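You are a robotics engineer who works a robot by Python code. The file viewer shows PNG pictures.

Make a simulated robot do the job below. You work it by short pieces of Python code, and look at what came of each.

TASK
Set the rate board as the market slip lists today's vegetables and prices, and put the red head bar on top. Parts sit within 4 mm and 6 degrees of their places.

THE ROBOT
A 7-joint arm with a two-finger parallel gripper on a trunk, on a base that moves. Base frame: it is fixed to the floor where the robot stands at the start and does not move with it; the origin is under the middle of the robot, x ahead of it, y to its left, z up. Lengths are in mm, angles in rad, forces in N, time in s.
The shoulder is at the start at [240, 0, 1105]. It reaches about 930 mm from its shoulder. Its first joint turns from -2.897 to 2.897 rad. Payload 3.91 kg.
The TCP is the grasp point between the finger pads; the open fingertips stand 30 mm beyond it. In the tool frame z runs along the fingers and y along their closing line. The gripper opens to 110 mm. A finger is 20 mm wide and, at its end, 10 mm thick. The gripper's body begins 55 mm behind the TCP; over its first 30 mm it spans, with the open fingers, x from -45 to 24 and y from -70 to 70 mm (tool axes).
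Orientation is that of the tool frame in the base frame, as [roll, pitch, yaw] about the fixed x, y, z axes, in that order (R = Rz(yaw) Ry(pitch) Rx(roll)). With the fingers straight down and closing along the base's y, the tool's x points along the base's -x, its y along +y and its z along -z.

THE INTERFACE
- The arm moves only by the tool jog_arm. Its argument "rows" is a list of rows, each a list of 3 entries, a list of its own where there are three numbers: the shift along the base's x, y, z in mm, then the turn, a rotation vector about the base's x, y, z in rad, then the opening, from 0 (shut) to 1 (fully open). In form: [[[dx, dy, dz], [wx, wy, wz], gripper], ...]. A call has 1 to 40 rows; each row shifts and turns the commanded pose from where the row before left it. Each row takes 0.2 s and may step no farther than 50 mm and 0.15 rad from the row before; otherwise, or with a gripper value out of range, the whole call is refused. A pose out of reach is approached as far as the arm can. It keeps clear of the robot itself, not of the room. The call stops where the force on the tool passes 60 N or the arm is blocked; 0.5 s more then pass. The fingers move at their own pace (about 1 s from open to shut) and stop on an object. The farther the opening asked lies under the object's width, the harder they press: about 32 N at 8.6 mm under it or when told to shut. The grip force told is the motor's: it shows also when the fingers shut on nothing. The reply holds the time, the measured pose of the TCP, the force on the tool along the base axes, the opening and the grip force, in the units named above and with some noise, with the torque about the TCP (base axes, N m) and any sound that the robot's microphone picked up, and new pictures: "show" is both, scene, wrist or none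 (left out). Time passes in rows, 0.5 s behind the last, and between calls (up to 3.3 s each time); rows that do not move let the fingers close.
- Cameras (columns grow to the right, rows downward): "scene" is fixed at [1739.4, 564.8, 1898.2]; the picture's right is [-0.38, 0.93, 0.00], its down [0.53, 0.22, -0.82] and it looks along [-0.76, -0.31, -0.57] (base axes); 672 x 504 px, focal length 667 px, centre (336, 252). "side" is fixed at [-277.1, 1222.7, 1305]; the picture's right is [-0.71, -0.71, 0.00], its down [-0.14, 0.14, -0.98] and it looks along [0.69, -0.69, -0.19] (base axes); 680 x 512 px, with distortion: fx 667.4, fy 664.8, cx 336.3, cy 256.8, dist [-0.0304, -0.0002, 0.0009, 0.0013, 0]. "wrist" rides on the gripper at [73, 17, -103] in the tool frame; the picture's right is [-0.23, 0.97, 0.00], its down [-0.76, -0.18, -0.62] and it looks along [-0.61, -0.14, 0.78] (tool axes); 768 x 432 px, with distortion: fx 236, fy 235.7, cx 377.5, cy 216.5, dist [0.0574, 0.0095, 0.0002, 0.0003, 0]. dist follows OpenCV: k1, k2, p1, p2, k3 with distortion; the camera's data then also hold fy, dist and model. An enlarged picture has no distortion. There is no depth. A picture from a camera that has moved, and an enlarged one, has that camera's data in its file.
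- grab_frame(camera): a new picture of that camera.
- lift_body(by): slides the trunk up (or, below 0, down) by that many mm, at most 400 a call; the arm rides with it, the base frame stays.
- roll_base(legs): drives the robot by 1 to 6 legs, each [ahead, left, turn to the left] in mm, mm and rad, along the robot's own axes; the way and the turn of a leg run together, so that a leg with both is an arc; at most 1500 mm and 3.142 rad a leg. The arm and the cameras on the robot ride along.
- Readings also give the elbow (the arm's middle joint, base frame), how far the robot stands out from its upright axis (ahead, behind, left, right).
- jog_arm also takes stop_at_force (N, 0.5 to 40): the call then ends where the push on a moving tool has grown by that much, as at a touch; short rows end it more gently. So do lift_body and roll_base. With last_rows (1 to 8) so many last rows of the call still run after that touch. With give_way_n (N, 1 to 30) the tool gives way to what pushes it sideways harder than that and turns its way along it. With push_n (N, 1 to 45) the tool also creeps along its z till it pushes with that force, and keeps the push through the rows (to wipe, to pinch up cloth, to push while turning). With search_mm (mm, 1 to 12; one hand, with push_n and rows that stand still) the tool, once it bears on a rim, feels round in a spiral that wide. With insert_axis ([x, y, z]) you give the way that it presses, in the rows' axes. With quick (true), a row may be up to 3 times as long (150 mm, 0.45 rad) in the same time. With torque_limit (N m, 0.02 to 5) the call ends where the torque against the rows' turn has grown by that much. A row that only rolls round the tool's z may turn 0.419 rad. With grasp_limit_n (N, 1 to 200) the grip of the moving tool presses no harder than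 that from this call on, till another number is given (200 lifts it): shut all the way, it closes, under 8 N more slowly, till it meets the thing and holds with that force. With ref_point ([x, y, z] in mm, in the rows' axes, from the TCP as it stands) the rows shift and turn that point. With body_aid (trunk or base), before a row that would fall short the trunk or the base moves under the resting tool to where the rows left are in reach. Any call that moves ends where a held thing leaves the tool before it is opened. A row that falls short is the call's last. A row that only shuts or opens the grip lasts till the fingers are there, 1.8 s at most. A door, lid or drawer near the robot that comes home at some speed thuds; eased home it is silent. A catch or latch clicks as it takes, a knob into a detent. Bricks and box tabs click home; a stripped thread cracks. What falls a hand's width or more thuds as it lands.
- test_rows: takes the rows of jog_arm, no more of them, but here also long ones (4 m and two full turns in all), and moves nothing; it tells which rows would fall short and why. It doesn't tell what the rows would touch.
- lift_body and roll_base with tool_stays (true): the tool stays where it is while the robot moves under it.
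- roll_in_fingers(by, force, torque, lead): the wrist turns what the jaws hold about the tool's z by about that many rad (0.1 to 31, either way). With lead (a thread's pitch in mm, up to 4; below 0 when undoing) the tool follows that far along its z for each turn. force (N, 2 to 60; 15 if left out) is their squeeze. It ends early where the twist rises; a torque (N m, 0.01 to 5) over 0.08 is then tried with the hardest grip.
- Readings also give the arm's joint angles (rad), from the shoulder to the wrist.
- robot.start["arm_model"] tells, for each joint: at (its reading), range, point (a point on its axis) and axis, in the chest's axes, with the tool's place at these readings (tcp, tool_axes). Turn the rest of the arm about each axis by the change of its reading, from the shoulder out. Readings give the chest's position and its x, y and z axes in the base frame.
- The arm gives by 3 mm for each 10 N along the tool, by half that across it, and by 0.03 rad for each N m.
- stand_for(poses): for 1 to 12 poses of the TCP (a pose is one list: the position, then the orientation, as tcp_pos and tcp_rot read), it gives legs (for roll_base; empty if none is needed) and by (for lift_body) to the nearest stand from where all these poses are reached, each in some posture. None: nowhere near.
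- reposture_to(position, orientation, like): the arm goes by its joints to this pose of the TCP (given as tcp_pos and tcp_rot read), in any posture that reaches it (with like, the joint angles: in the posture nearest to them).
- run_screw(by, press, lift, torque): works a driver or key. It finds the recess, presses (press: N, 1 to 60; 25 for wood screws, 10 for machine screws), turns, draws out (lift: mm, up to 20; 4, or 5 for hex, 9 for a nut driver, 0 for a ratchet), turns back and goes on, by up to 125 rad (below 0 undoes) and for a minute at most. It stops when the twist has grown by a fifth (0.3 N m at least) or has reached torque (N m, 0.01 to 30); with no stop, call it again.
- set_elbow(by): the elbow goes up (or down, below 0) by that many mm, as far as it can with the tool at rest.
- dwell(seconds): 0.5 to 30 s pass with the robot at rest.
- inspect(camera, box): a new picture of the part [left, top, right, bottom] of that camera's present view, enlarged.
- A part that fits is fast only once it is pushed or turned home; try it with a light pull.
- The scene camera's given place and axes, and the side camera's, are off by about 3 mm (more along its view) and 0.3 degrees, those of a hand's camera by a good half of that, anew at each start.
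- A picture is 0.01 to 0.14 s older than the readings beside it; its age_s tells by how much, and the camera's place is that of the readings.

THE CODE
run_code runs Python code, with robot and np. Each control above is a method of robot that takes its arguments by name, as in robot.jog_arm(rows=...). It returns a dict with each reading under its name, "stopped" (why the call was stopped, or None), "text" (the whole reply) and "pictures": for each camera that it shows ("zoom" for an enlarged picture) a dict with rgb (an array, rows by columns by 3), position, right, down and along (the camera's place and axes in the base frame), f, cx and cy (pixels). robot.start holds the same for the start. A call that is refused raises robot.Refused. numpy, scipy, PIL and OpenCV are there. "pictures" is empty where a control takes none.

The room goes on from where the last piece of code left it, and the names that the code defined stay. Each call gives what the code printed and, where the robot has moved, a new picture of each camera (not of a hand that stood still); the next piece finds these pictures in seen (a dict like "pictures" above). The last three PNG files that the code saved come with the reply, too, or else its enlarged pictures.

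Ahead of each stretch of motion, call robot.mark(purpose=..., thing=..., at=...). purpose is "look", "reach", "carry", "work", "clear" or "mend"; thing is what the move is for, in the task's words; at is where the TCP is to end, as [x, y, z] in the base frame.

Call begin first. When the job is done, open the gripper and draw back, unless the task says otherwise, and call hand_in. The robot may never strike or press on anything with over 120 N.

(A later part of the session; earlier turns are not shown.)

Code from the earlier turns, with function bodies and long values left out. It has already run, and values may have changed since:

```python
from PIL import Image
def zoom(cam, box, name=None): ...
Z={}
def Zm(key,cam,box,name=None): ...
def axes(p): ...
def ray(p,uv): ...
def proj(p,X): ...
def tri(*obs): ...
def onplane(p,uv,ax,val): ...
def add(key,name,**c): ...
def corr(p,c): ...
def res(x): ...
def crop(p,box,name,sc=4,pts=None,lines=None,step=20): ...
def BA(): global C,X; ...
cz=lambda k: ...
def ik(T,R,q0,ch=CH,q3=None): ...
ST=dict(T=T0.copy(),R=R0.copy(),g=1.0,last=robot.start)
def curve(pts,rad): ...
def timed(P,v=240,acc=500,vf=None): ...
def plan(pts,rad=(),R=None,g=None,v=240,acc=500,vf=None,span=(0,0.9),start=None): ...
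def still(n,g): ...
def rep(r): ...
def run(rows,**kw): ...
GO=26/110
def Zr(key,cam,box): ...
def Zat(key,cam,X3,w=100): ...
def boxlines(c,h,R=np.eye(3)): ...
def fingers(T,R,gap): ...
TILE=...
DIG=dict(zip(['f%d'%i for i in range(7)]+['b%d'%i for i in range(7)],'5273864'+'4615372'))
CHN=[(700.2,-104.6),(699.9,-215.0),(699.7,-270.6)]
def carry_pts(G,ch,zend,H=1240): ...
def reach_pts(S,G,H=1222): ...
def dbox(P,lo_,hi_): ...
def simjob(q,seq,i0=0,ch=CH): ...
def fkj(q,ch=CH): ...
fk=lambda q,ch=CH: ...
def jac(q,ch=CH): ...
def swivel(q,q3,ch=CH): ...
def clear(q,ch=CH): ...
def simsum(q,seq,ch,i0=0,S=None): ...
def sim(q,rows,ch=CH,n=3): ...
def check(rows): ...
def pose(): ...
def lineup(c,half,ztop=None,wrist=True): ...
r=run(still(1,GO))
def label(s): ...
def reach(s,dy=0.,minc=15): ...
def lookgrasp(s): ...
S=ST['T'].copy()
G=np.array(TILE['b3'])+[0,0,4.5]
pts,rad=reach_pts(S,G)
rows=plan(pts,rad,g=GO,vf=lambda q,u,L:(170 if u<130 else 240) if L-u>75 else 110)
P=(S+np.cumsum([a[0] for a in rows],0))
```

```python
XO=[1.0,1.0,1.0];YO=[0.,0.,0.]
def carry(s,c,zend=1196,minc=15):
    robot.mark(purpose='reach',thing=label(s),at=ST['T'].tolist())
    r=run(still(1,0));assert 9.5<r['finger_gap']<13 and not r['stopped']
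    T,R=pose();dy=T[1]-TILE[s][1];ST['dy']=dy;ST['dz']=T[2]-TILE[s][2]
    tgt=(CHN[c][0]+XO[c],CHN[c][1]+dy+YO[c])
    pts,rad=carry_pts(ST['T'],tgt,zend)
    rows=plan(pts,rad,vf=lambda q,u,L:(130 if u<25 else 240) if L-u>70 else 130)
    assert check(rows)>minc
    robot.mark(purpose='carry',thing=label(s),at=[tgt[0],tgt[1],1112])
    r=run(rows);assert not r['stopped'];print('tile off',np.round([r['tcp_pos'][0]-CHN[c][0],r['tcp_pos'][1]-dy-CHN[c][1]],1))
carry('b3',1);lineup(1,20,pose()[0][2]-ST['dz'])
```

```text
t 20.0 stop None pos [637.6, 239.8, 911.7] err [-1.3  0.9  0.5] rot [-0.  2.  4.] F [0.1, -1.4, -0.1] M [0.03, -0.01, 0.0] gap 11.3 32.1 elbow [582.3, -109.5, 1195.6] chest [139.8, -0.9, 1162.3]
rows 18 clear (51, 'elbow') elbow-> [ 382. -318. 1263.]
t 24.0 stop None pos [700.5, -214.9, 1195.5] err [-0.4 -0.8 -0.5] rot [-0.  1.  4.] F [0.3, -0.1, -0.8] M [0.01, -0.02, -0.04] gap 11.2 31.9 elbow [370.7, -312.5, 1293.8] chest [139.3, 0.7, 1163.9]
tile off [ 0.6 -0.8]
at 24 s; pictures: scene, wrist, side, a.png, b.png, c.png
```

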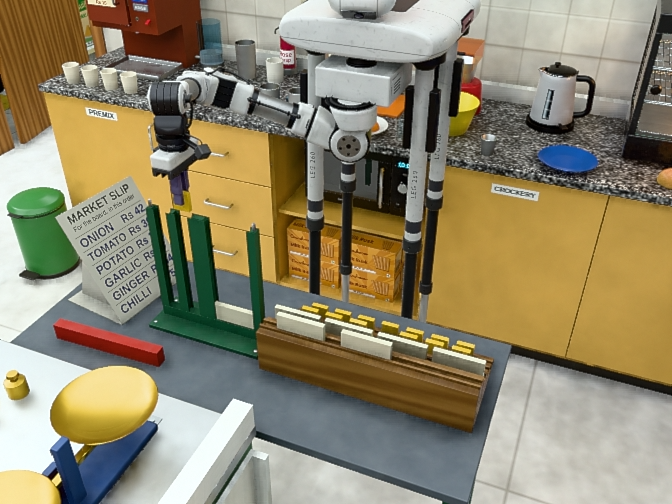

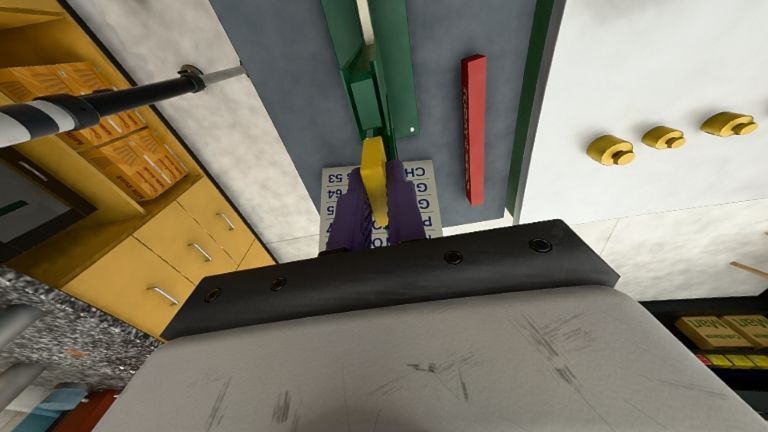

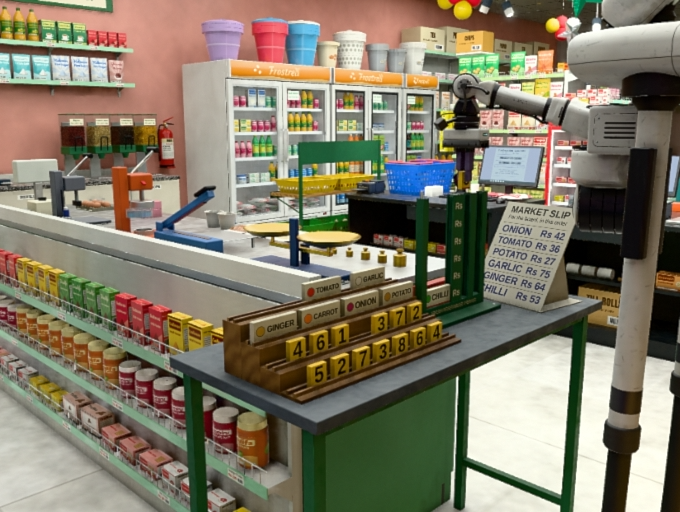

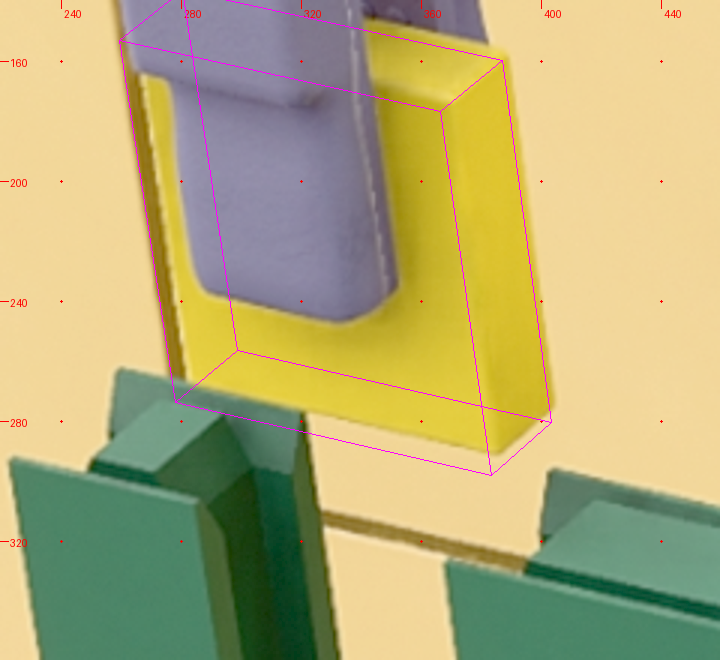

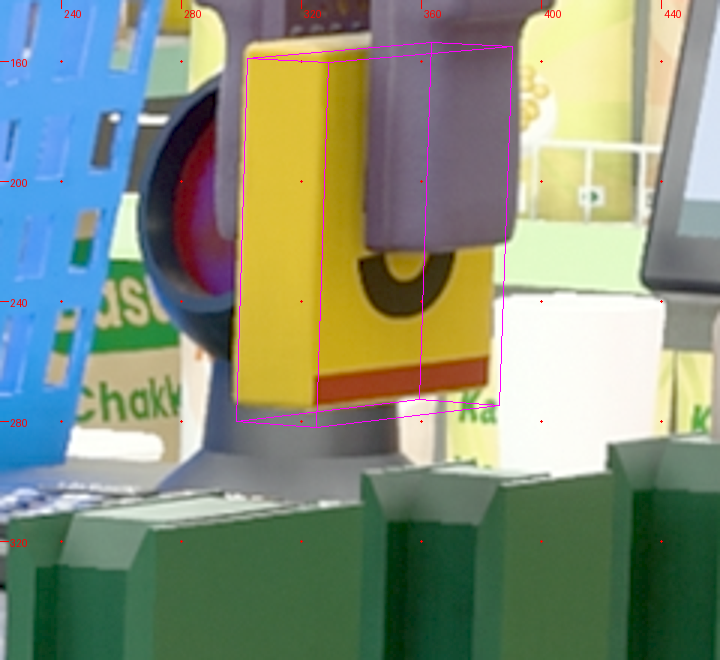

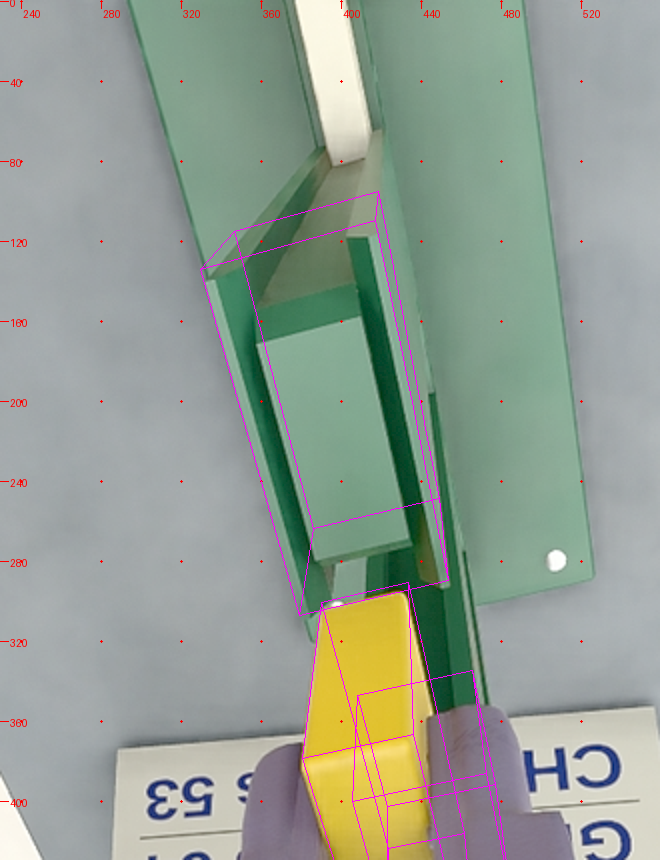

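```python
def insert(s,dx=0.,dy=0.,zend=1112,release=True):
    h=ST['T'][2]-zend
    robot.mark(purpose='carry',thing=label(s),at=[ST['T'][0]+dx,ST['T'][1]+dy,zend])
    r=run([[[dx,dy,-6],[0,0,0],0]]+[[[0,0,-(h-6)/6],[0,0,0],0]]*6,stop_at_force=12)
    assert not r['stopped'] and np.linalg.norm(r['wrist_force'])<14
    if release:
        robot.mark(purpose='clear',thing=label(s),at=ST['T'].tolist());r=run(still(1,GO));print('heard',r.get('heard'))
def lookboard():
    Zat('s1','scene',[700,-170,1000],220);Image.fromarray(Z['s1']['rgb']).save('c.png')
Zr('wb3','wrist',[330,45,630,215])
insert('b3',0,-0.5);lookboard();reach('b4')
```

```text
t 27.8 stop None pos [701.2, -215.2, 1111.5] err [ 0.3 -0.6 -0.5] rot [-0.  1.  4.] F [0.0, 0.1, 0.5] M [0.0, 0.03, -0.02] gap 11.2 31.7 elbow [365.6, -327.9, 1251.1] chest [139.2, 0.8, 1163.8]
t 28.8 stop None pos [701.2, -215.1, 1111.4] err [ 0.3 -0.5 -0.6] rot [-0.  1.  4.] F [-0.1, 0.0, -0.5] M [-0.01, -0.01, -0.03] gap 26.1 0.0 elbow [365.6, -327.9, 1251.1] chest [139.2, 0.8, 1163.8]
heard thud
rows 20 clear (60, 'fore') elbow-> [ 559. -153. 1231.]
t 33.4 stop None pos [638.2, 179.6, 911.5] err [-0.6  0.5  0.3] rot [-0.  1.  4.] F [-1.0, -0.2, 0.1] M [0.0, -0.02, 0.03] gap 26.1 0.0 elbow [561.3, -163.6, 1191.4] chest [140.4, -0.0, 1163.2]
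at 33 s; pictures: scene, wrist, side, c.png
```

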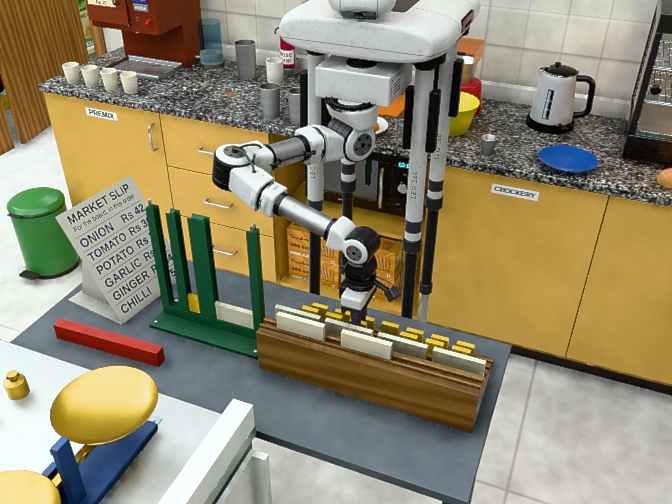

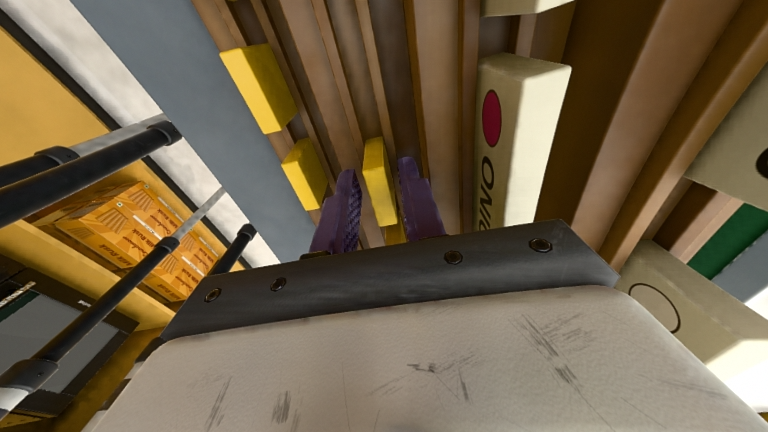

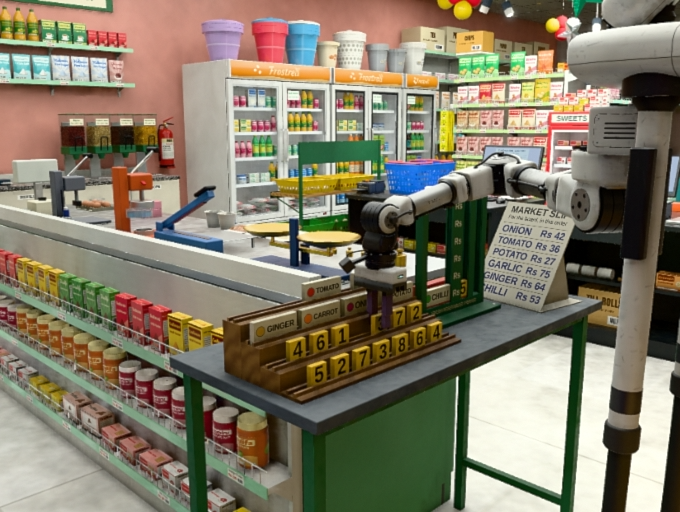

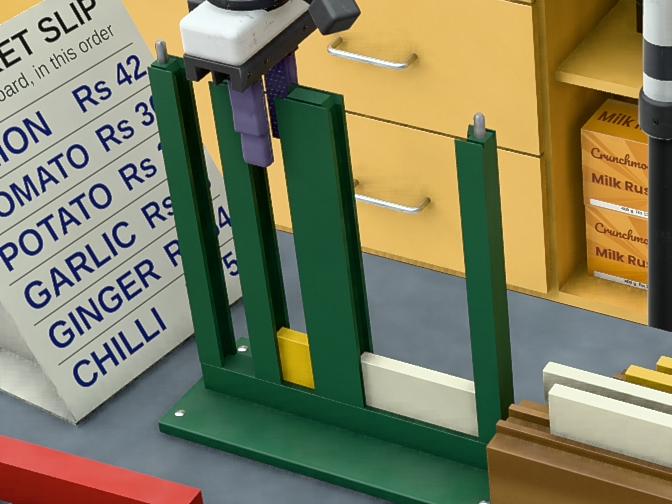

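```python
YO=[0.,-0.5,-0.5]
carry('b4',2,1197);lineup(2,20,pose()[0][2]-ST['dz']+1.5)
```

```text
t 34.2 stop None pos [638.6, 179.5, 911.5] err [-0.2  0.4  0.3] rot [-0.  1.  4.] F [0.5, -0.6, -0.2] M [0.03, -0.04, 0.01] gap 11.3 32.1 elbow [561.3, -163.6, 1191.4] chest [140.4, -0.0, 1163.2]
rows 19 clear (55, 'fore') elbow-> [ 372. -323. 1260.]
t 38.4 stop None pos [701.0, -270.9, 1196.7] err [ 0.3 -0.2 -0.3] rot [-0.  1.  4.] F [0.4, 0.5, -0.3] M [0.0, -0.02, 0.01] gap 11.2 32.1 elbow [362.2, -317.8, 1284.3] chest [140.4, -0.0, 1163.0]
tile off [ 1.3 -0.7]
at 38 s; pictures: scene, wrist, side, a.png, b.png, c.png
```

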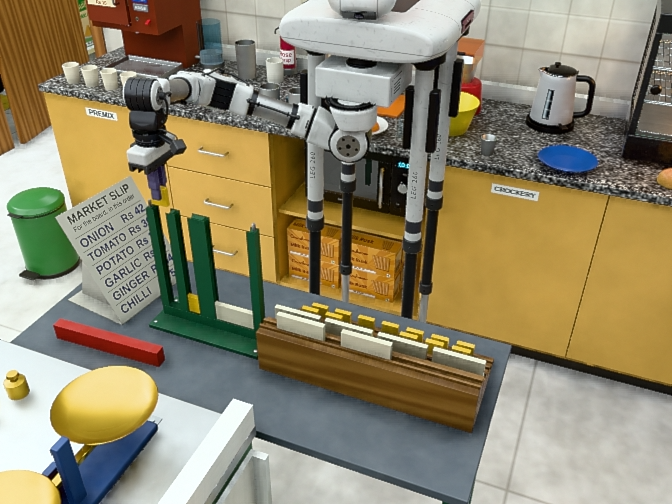

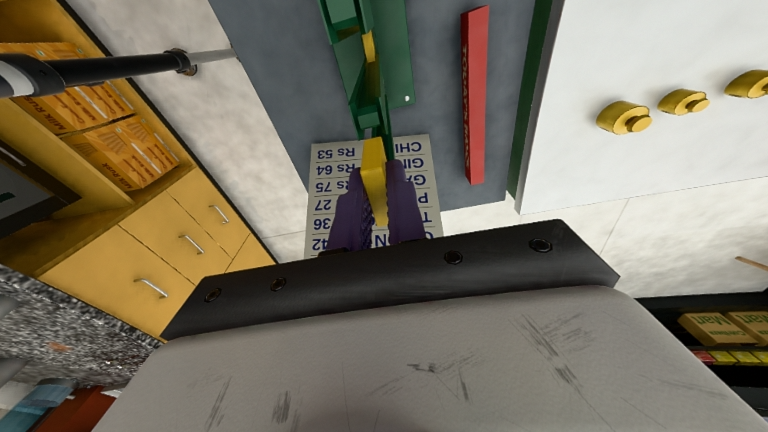

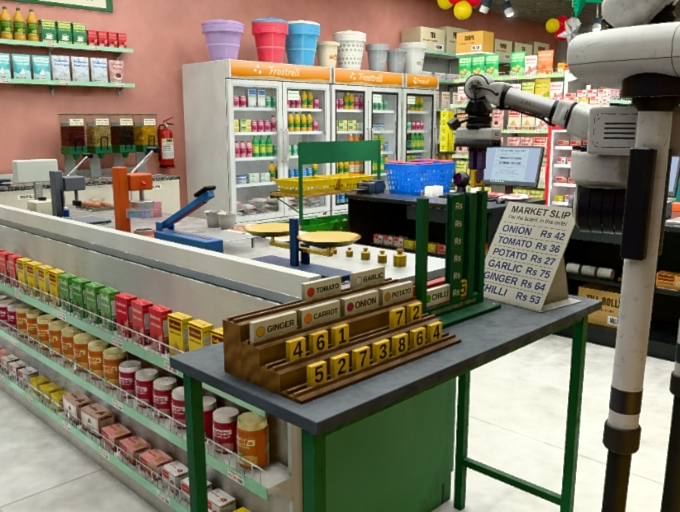

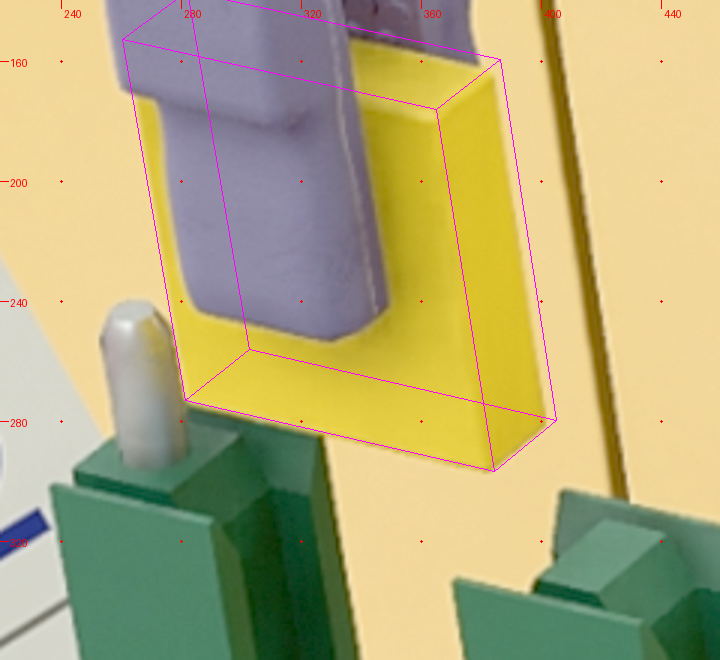

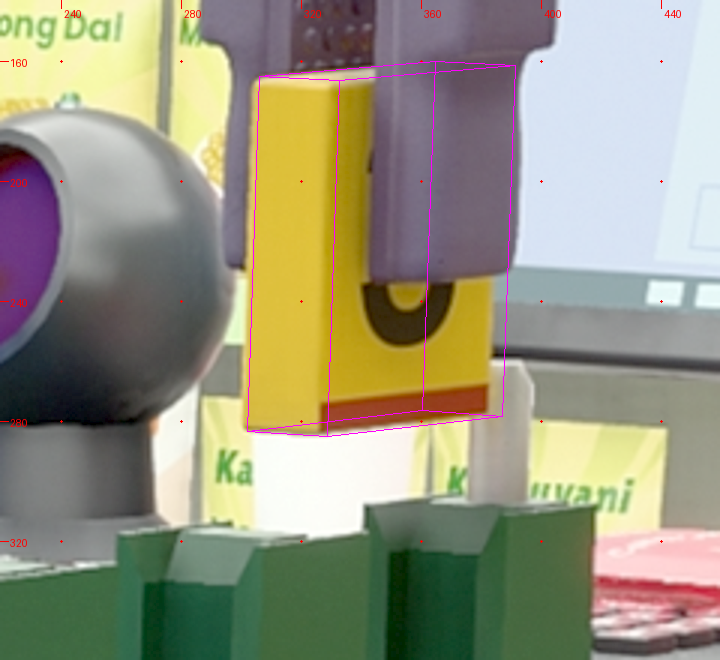

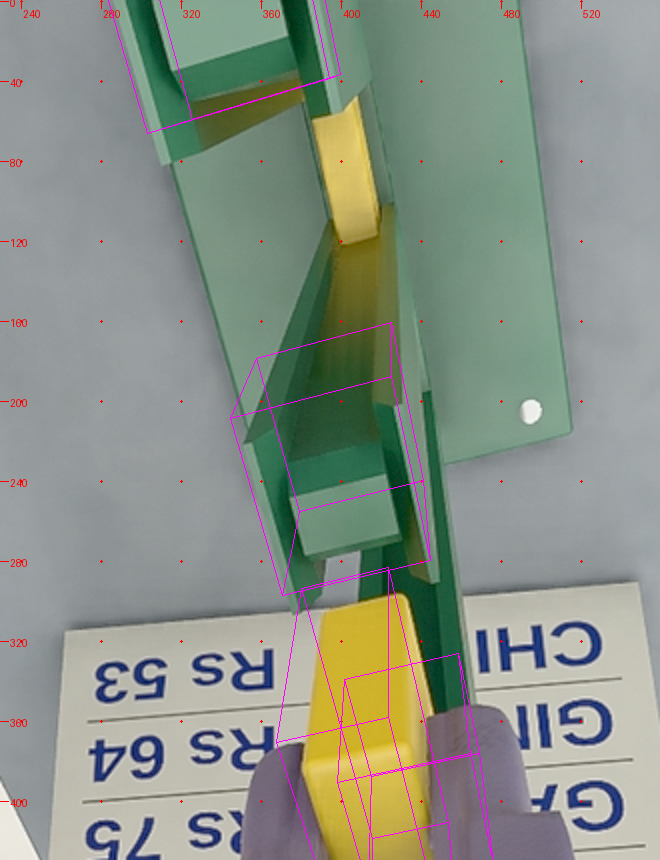

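```python
Zr('wb4','wrist',[300,0,650,197])
insert('b4',-0.6,0.0,1113);lookboard();XO=[0.8,0.6,0.5]
reach('GINGER');carry('GINGER',0,1196);lineup(0,54.5,pose()[0][2]-ST['dz']+1.5,False)
```

```text
t 42.2 stop None pos [700.3, -270.6, 1112.2] err [ 0.2  0.1 -0.8] rot [-0. -2.  2.] F [2.8, 0.6, -0.1] M [-0.04, 0.0, -0.01] gap 11.2 31.8 elbow [350.0, -335.5, 1243.4] chest [140.7, 0.1, 1163.0]
t 43.0 stop None pos [698.7, -272.5, 1112.2] err [-1.4 -1.8 -0.8] rot [-0. -1.  2.] F [0.2, -0.4, -0.7] M [0.0, 0.01, 0.0] gap 26.2 0.0 elbow [350.3, -335.0, 1242.8] chest [140.4, -0.0, 1163.0]
heard thud
rows 24 clear (98, 'elbow') elbow-> [ 589.   83. 1211.]
t 48.5 stop None pos [697.0, 422.1, 944.6] err [-0.2 -1.2 -0.6] rot [-0. -1.  2.] F [0.3, -0.3, 0.4] M [0.0, -0.03, 0.01] gap 26.2 0.2 elbow [590.9, 83.4, 1200.5] chest [140.4, -0.0, 1163.7]
t 49.3 stop None pos [697.2, 421.5, 945.7] err [ 0.  -1.8  0.5] rot [-0. -2.  2.] F [-0.9, 0.0, 0.0] M [-0.01, -0.03, -0.01] gap 10.9 31.7 elbow [590.3, 79.0, 1202.2] chest [140.4, -0.0, 1163.7]
rows 18 clear (93, 'elbow') elbow-> [ 413. -293. 1287.]
t 53.3 stop None pos [700.8, -107.7, 1197.4] err [-0.2 -1.3  1.4] rot [-0. -1.  2.] F [-0.3, -0.7, -1.5] M [0.0, 0.01, -0.01] gap 10.9 32.0 elbow [413.2, -292.9, 1285.6] chest [140.4, -0.0, 1163.0]
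tile off [ 0.6 -1.3]
at 53 s; pictures: scene, wrist, side, c.png, a.png, b.png
```

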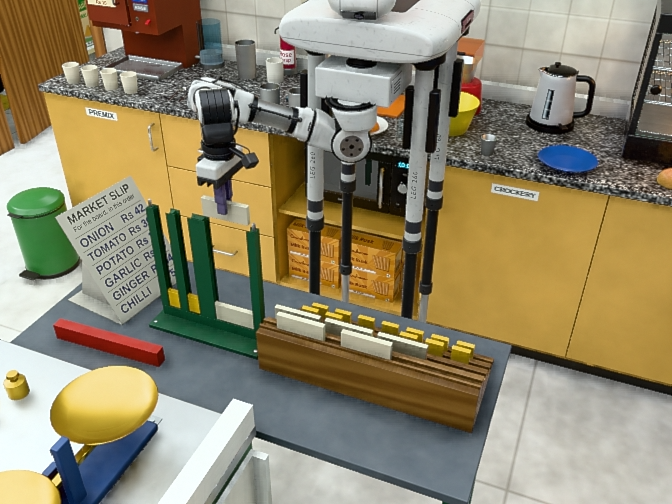

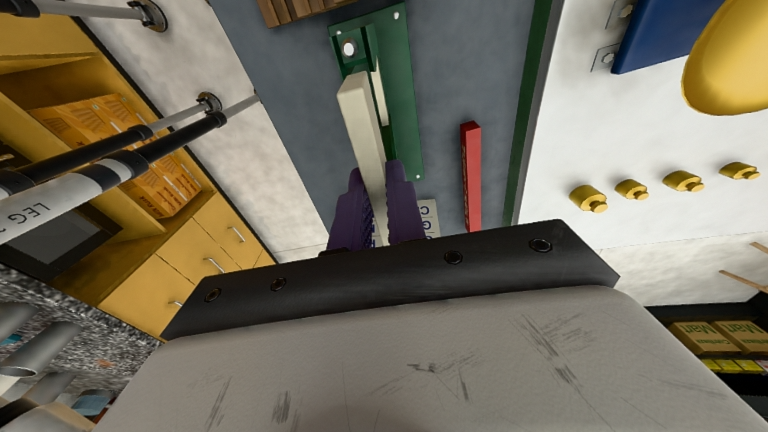

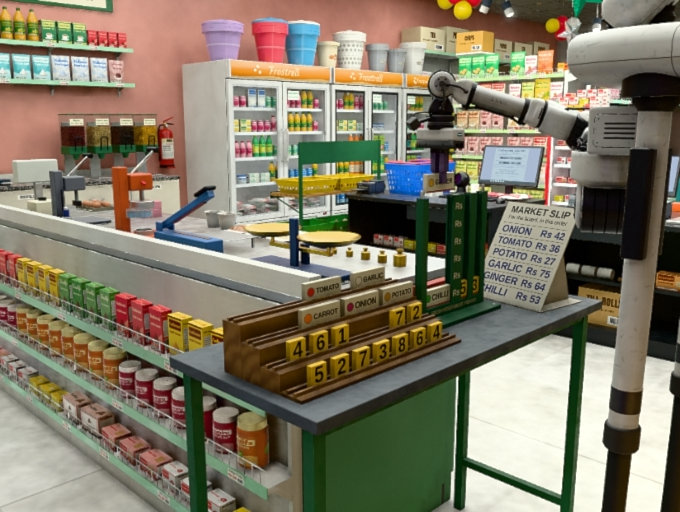

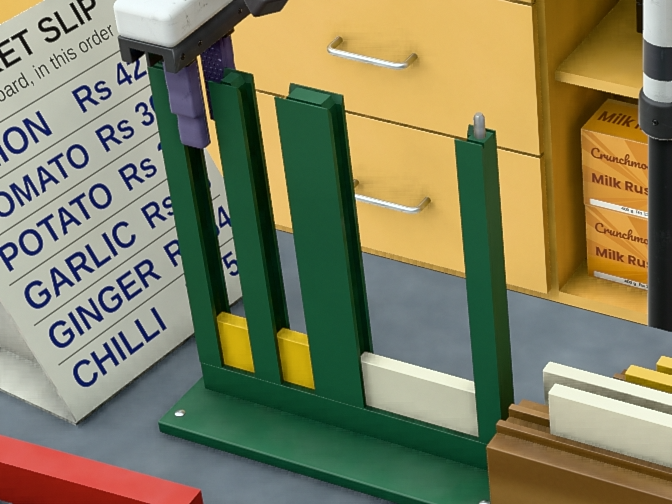

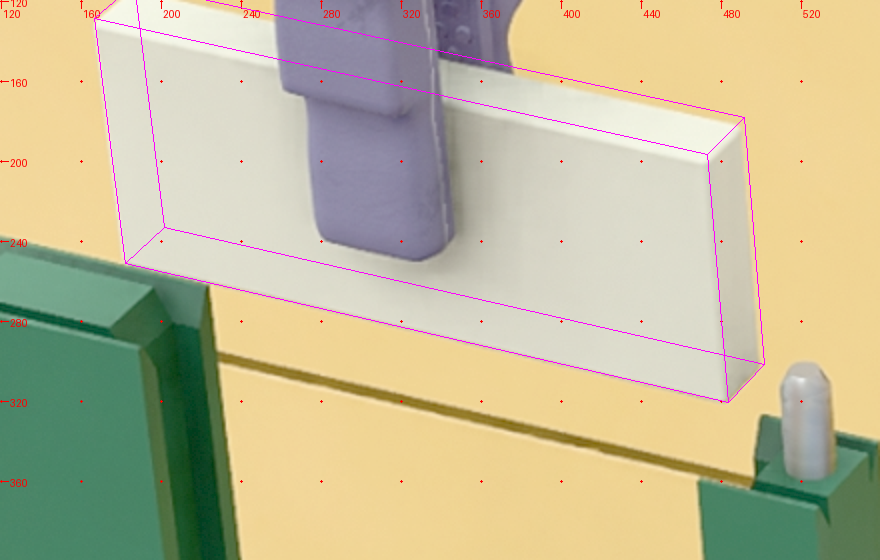

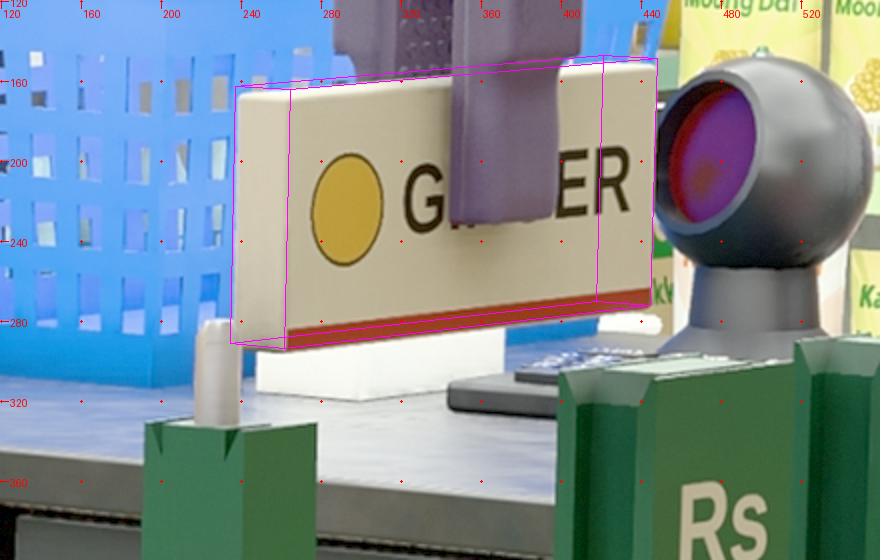

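```python
def elbow_at(q,z,ch):
    q=np.array(q,float)
    for it in range(12):
        e=fk(q,ch)[2][3][2];q2=swivel(q,q[2]-0.02,ch);g=(fk(q2,ch)[2][3][2]-e)/0.02
        if abs(z-e)<1:break
        q=swivel(q,q[2]-np.clip((z-e)/g,-.2,.2),ch)
    return q
def check(rows):
    ch=np.array(ST['last']['chest position']);Q=sim(ST['last']['joint angles'],rows,ch,2);c=min(clear(a,ch) for a in Q);e=fk(Q[-1],ch)[2][3]
    c2=clear(elbow_at(Q[-1],e[2]-50,ch),ch);print('rows',len(rows),'clear',c,'if lower',c2,'elbow->',e.round(0));return min(c[0],c2[0])
insert('GINGER',0,0,1110);lookboard()
reach('f5');print(ST['last']['joint angles']);carry('f5',1,1196);lineup(1,19.5,pose()[0][2]-ST['dz']+1,False)
```

```text
t 57.2 stop None pos [699.7, -107.4, 1110.2] err [-1.3 -1.   0.2] rot [-0. -2.  2.] F [-0.5, 0.5, -1.1] M [-0.01, -0.03, 0.02] gap 10.9 31.8 elbow [403.1, -306.6, 1263.8] chest [140.4, 0.2, 1163.8]
t 58.0 stop None pos [699.8, -107.6, 1110.2] err [-1.2 -1.2  0.2] rot [-0. -2.  2.] F [0.0, 0.2, -0.2] M [0.01, -0.03, -0.01] gap 25.8 0.1 elbow [403.1, -306.6, 1263.8] chest [140.4, 0.2, 1163.8]
heard thud
rows 18 clear (90, 'fore') if lower (91, 'fore') elbow-> [ 527. -214. 1214.]
t 62.3 stop None pos [578.5, 117.3, 877.0] err [-2.2 -2.  -0.2] rot [-0. -2.  2.] F [-0.6, -0.1, -0.3] M [-0.03, -0.01, 0.0] gap 25.8 0.0 elbow [521.9, -222.1, 1189.2] chest [140.3, 0.2, 1163.8]
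[0.759, 1.676, -1.868, 2.267, -1.682, 1.276, -0.061]
t 63.1 stop None pos [578.5, 117.2, 876.5] err [-2.2 -2.1 -0.7] rot [-0. -2.  2.] F [-0.5, -0.3, -0.3] M [0.02, -0.03, 0.01] gap 11.3 31.7 elbow [521.9, -222.1, 1189.2] chest [140.4, 0.2, 1163.8]
rows 18 clear (90, 'fore') if lower (162, 'fore') elbow-> [ 378. -317. 1270.]
t 67.1 stop None pos [699.1, -217.2, 1196.3] err [-1.4  0.4  0.3] rot [-1. -2.  2.] F [0.1, -0.5, -0.6] M [-0.03, -0.02, -0.03] gap 11.2 31.9 elbow [374.7, -312.7, 1285.3] chest [139.5, -0.7, 1161.9]
tile off [-0.8 -0.1]
at 67 s; pictures: scene, wrist, side, c.png, a.png, b.png
```

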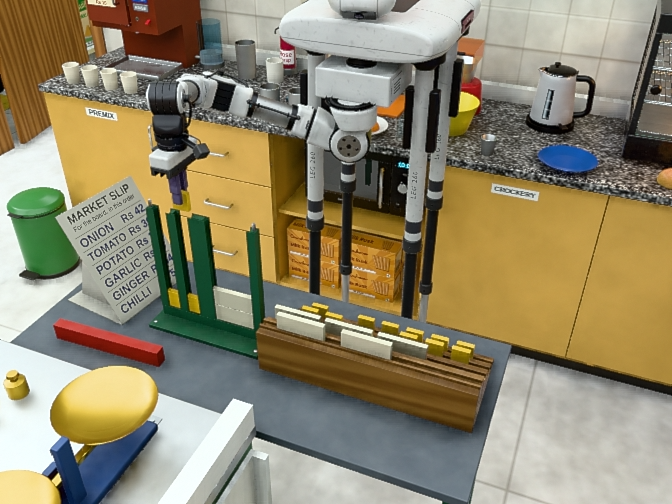

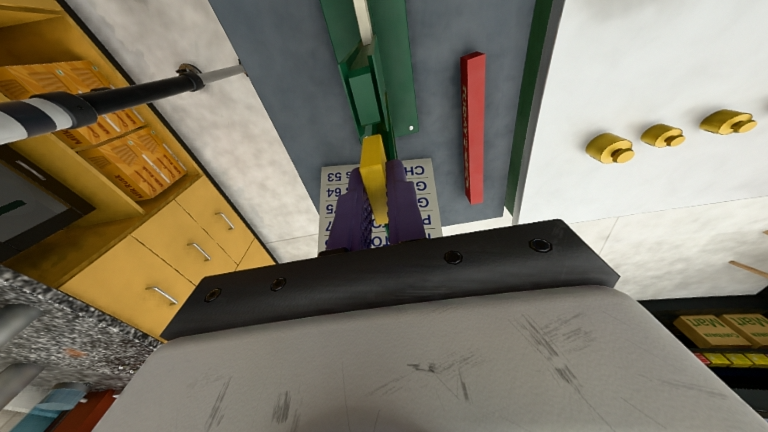

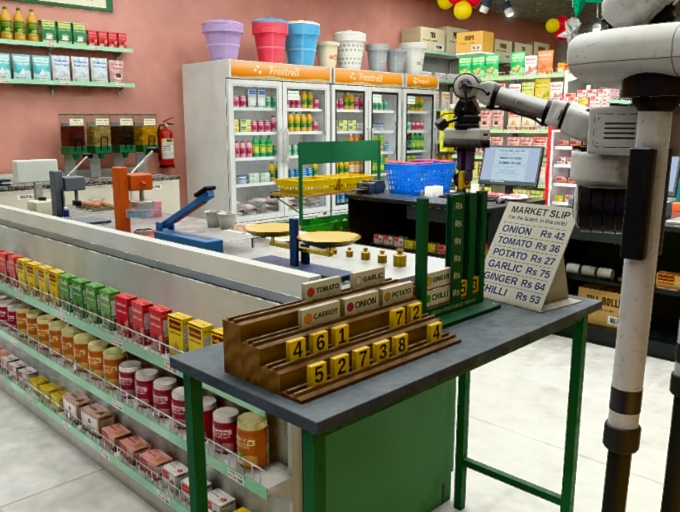

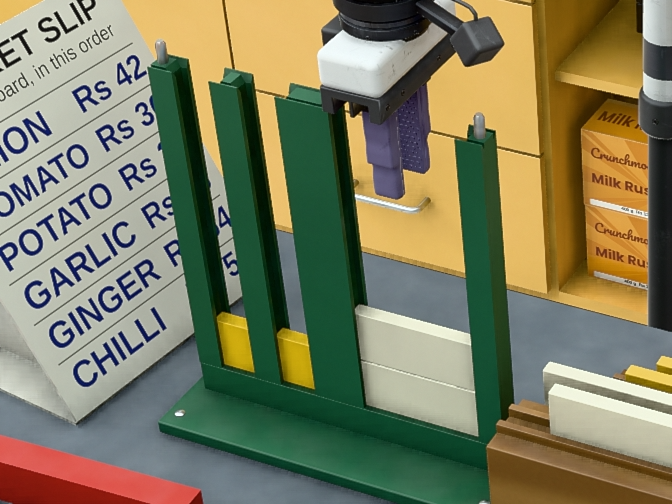

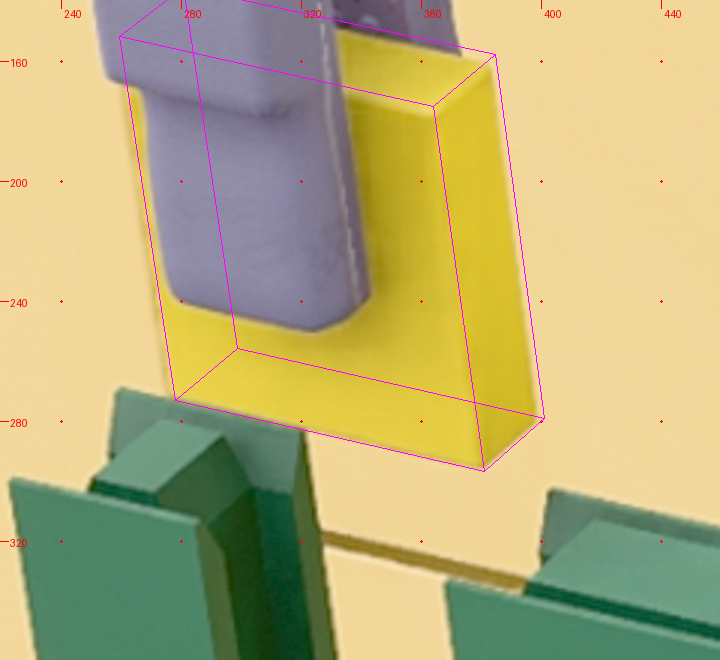

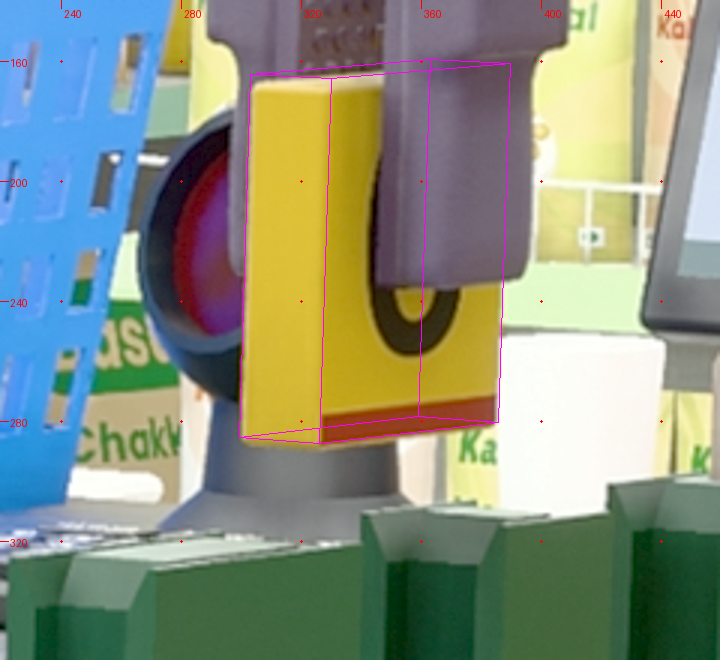

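```python
def rebase(k=0.7): ST['T']=ST['T']+k*(pose()[0]-ST['T'])
insert('f5',0.2,0.2,1112);lookboard();rebase()
reach('f6');print(ST['last']['joint angles']);carry('f6',2,1196);lineup(2,19.5,pose()[0][2]-ST['dz']+0.5,False)
```

```text
t 71.0 stop None pos [700.1, -217.3, 1112.3] err [-0.6  0.1  0.3] rot [ 2. -2.  2.] F [0.9, 3.8, 1.0] M [0.03, 0.0, -0.01] gap 11.2 32.0 elbow [357.6, -327.4, 1257.4] chest [139.5, -0.4, 1162.0]
t 72.2 stop None pos [700.0, -217.3, 1112.1] err [-0.7  0.1  0.1] rot [-0. -1.  2.] F [0.4, 0.4, 0.0] M [-0.01, -0.01, 0.0] gap 25.9 0.1 elbow [357.6, -327.4, 1257.4] chest [139.5, -0.7, 1162.0]
heard thud
rows 20 clear (79, 'wrist') if lower (81, 'wrist') elbow-> [ 485. -258. 1229.]
t 76.9 stop None pos [579.6, 58.7, 878.5] err [-1.  -0.8  1.3] rot [-0. -1.  2.] F [-0.4, 0.5, -0.4] M [-0.02, -0.01, -0.03] gap 25.9 0.0 elbow [476.0, -269.9, 1184.1] chest [139.5, -0.7, 1162.0]
[0.951, 1.658, -1.862, 2.314, -1.707, 1.299, -0.201]
t 77.7 stop None pos [579.9, 58.7, 878.5] err [-0.7 -0.8  1.3] rot [-0. -2.  2.] F [0.8, -0.2, -0.8] M [0.02, 0.01, 0.03] gap 11.1 31.0 elbow [476.0, -269.9, 1184.1] chest [139.5, -0.7, 1162.0]
rows 19 clear (78, 'wrist') if lower (163, 'fore') elbow-> [ 367. -323. 1265.]
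t 82.0 stop None pos [700.4, -273.2, 1198.0] err [ 0.2 -1.3  2. ] rot [-0. -2.  2.] F [-0.1, 0.0, 0.1] M [0.01, 0.02, -0.01] gap 10.6 32.1 elbow [359.9, -317.7, 1289.8] chest [139.6, -0.8, 1162.0]
tile off [ 0.7 -1.8]
at 82 s; pictures: scene, wrist, side, c.png, a.png, b.png
```

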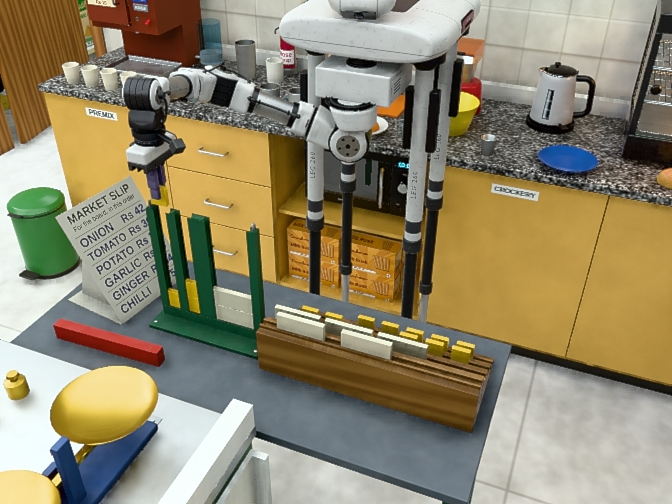

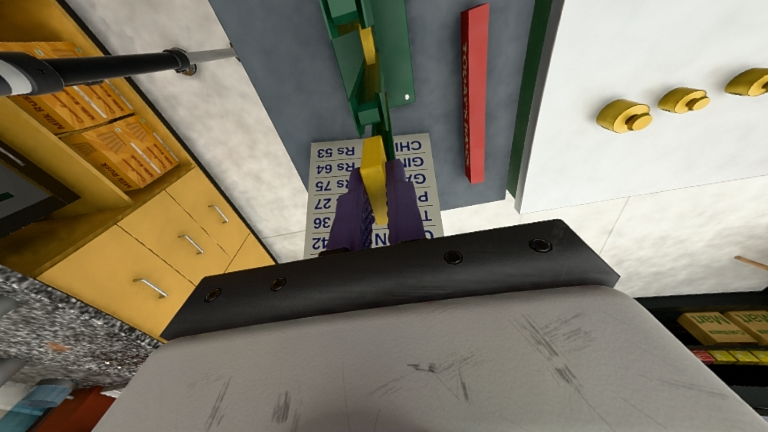

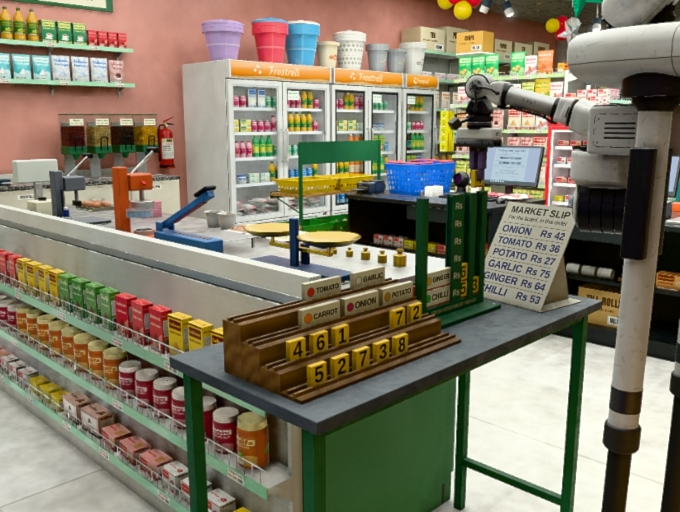

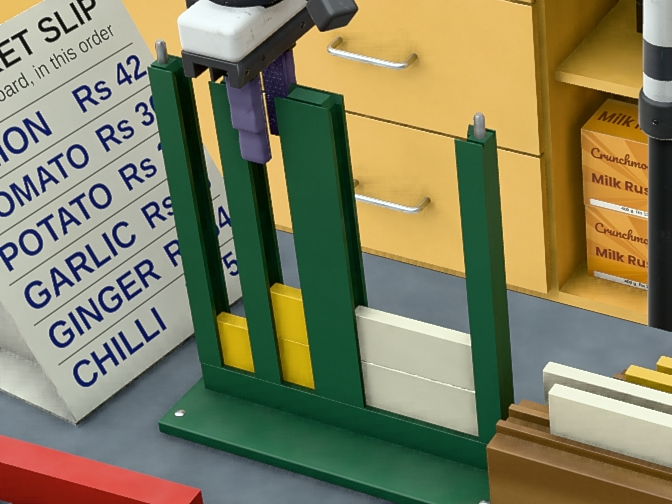

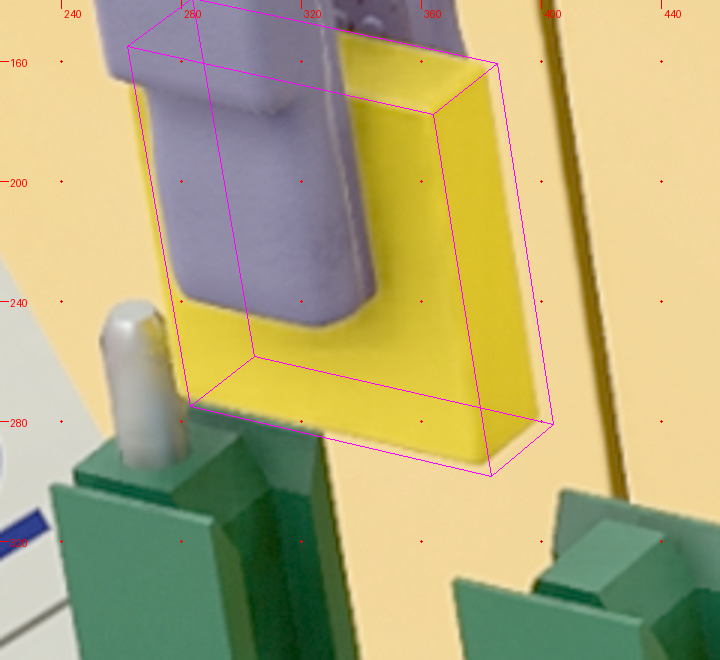

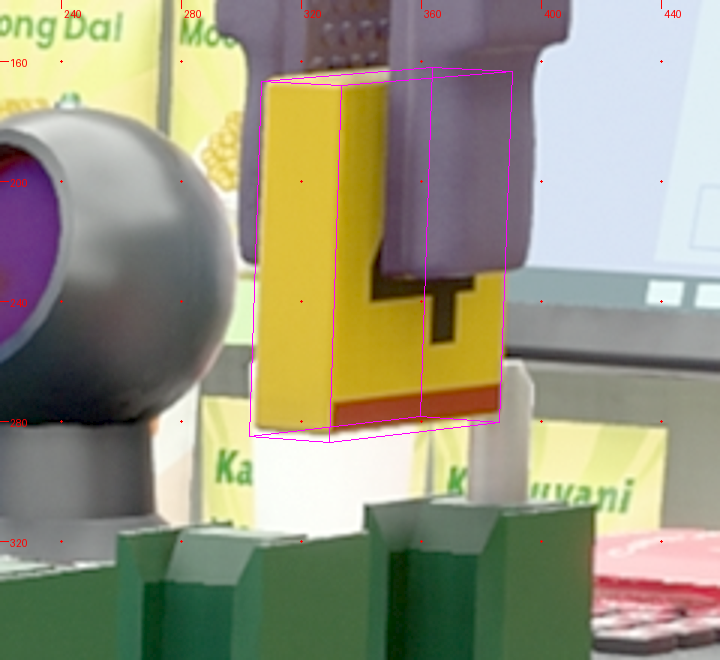

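```python
insert('f6',0.1,1.1,1112);lookboard();rebase();YO=[0,0,0]
ch=np.array(ST['last']['chest position'])
for s in('GARLIC','POTATO','b6'):
    for dy in(0,30) if s!='b6' else (0,):
        G=np.array(TILE[s])+[0,dy,4.5];pts,rad=reach_pts(ST['T'],G);Q=sim(ST['last']['joint angles'],plan(pts,rad),ch,2)
        print(s,dy,fk(Q[-1],ch)[2][3].round(0),[(z,clear(elbow_at(Q[-1],z,ch),ch),elbow_at(Q[-1],z,ch)[1].round(2)) for z in(1150,1190,1230,1270,1310)])
```

```text
t 85.7 stop None pos [701.1, -270.8, 1112.3] err [0.8 0.  0.3] rot [ 2. -1.  2.] F [-0.5, -0.1, 0.3] M [-0.02, 0.04, 0.01] gap 10.6 32.1 elbow [350.4, -335.7, 1248.8] chest [139.3, -0.7, 1162.1]
t 86.5 stop None pos [701.3, -270.8, 1112.2] err [1.  0.  0.2] rot [ 2. -1.  2.] F [-0.4, 0.1, 0.1] M [-0.03, 0.02, -0.03] gap 25.8 0.0 elbow [350.2, -331.5, 1253.8] chest [139.5, -0.7, 1162.0]
heard thud
GARLIC 0 [ 536. -195. 1234.] [(1150, (-17, 'fore'), np.float64(1.53)), (1190, (-6, 'fore'), np.float64(1.65)), (1230, (9, 'fore'), np.float64(1.77)), (1270, (24, 'fore'), np.float64(1.9)), (1310, (39, 'fore'), np.float64(2.03))]
GARLIC 30 [ 549. -173. 1235.] [(1150, (-9, 'fore'), np.float64(1.53)), (1190, (2, 'fore'), np.float64(1.65)), (1230, (17, 'fore'), np.float64(1.77)), (1270, (34, 'fore'), np.float64(1.9)), (1310, (52, 'fore'), np.float64(2.03))]
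POTATO 0 [ 502. -240. 1230.] [(1150, (-1, 'fore'), np.float64(1.54)), (1190, (-1, 'fore'), np.float64(1.66)), (1230, (1, 'fore'), np.float64(1.78)), (1270, (6, 'fore'), np.float64(1.9)), (1310, (13, 'fore'), np.float64(2.03))]
POTATO 30 [ 519. -219. 1233.] [(1150, (9, 'fore'), np.float64(1.54)), (1190, (9, 'fore'), np.float64(1.66)), (1230, (13, 'fore'), np.float64(1.78)), (1270, (20, 'fore'), np.float64(1.9)), (1310, (30, 'fore'), np.float64(2.03))]
b6 0 [ 492. -251. 1230.] [(1150, (43, 'fore'), np.float64(1.55)), (1190, (43, 'fore'), np.float64(1.67)), (1230, (43, 'fore'), np.float64(1.78)), (1270, (43, 'wrist'), np.float64(1.91)), (1310, (43, 'wrist'), np.float64(2.04))]
at 87 s; pictures: scene, wrist, side, c.png
```

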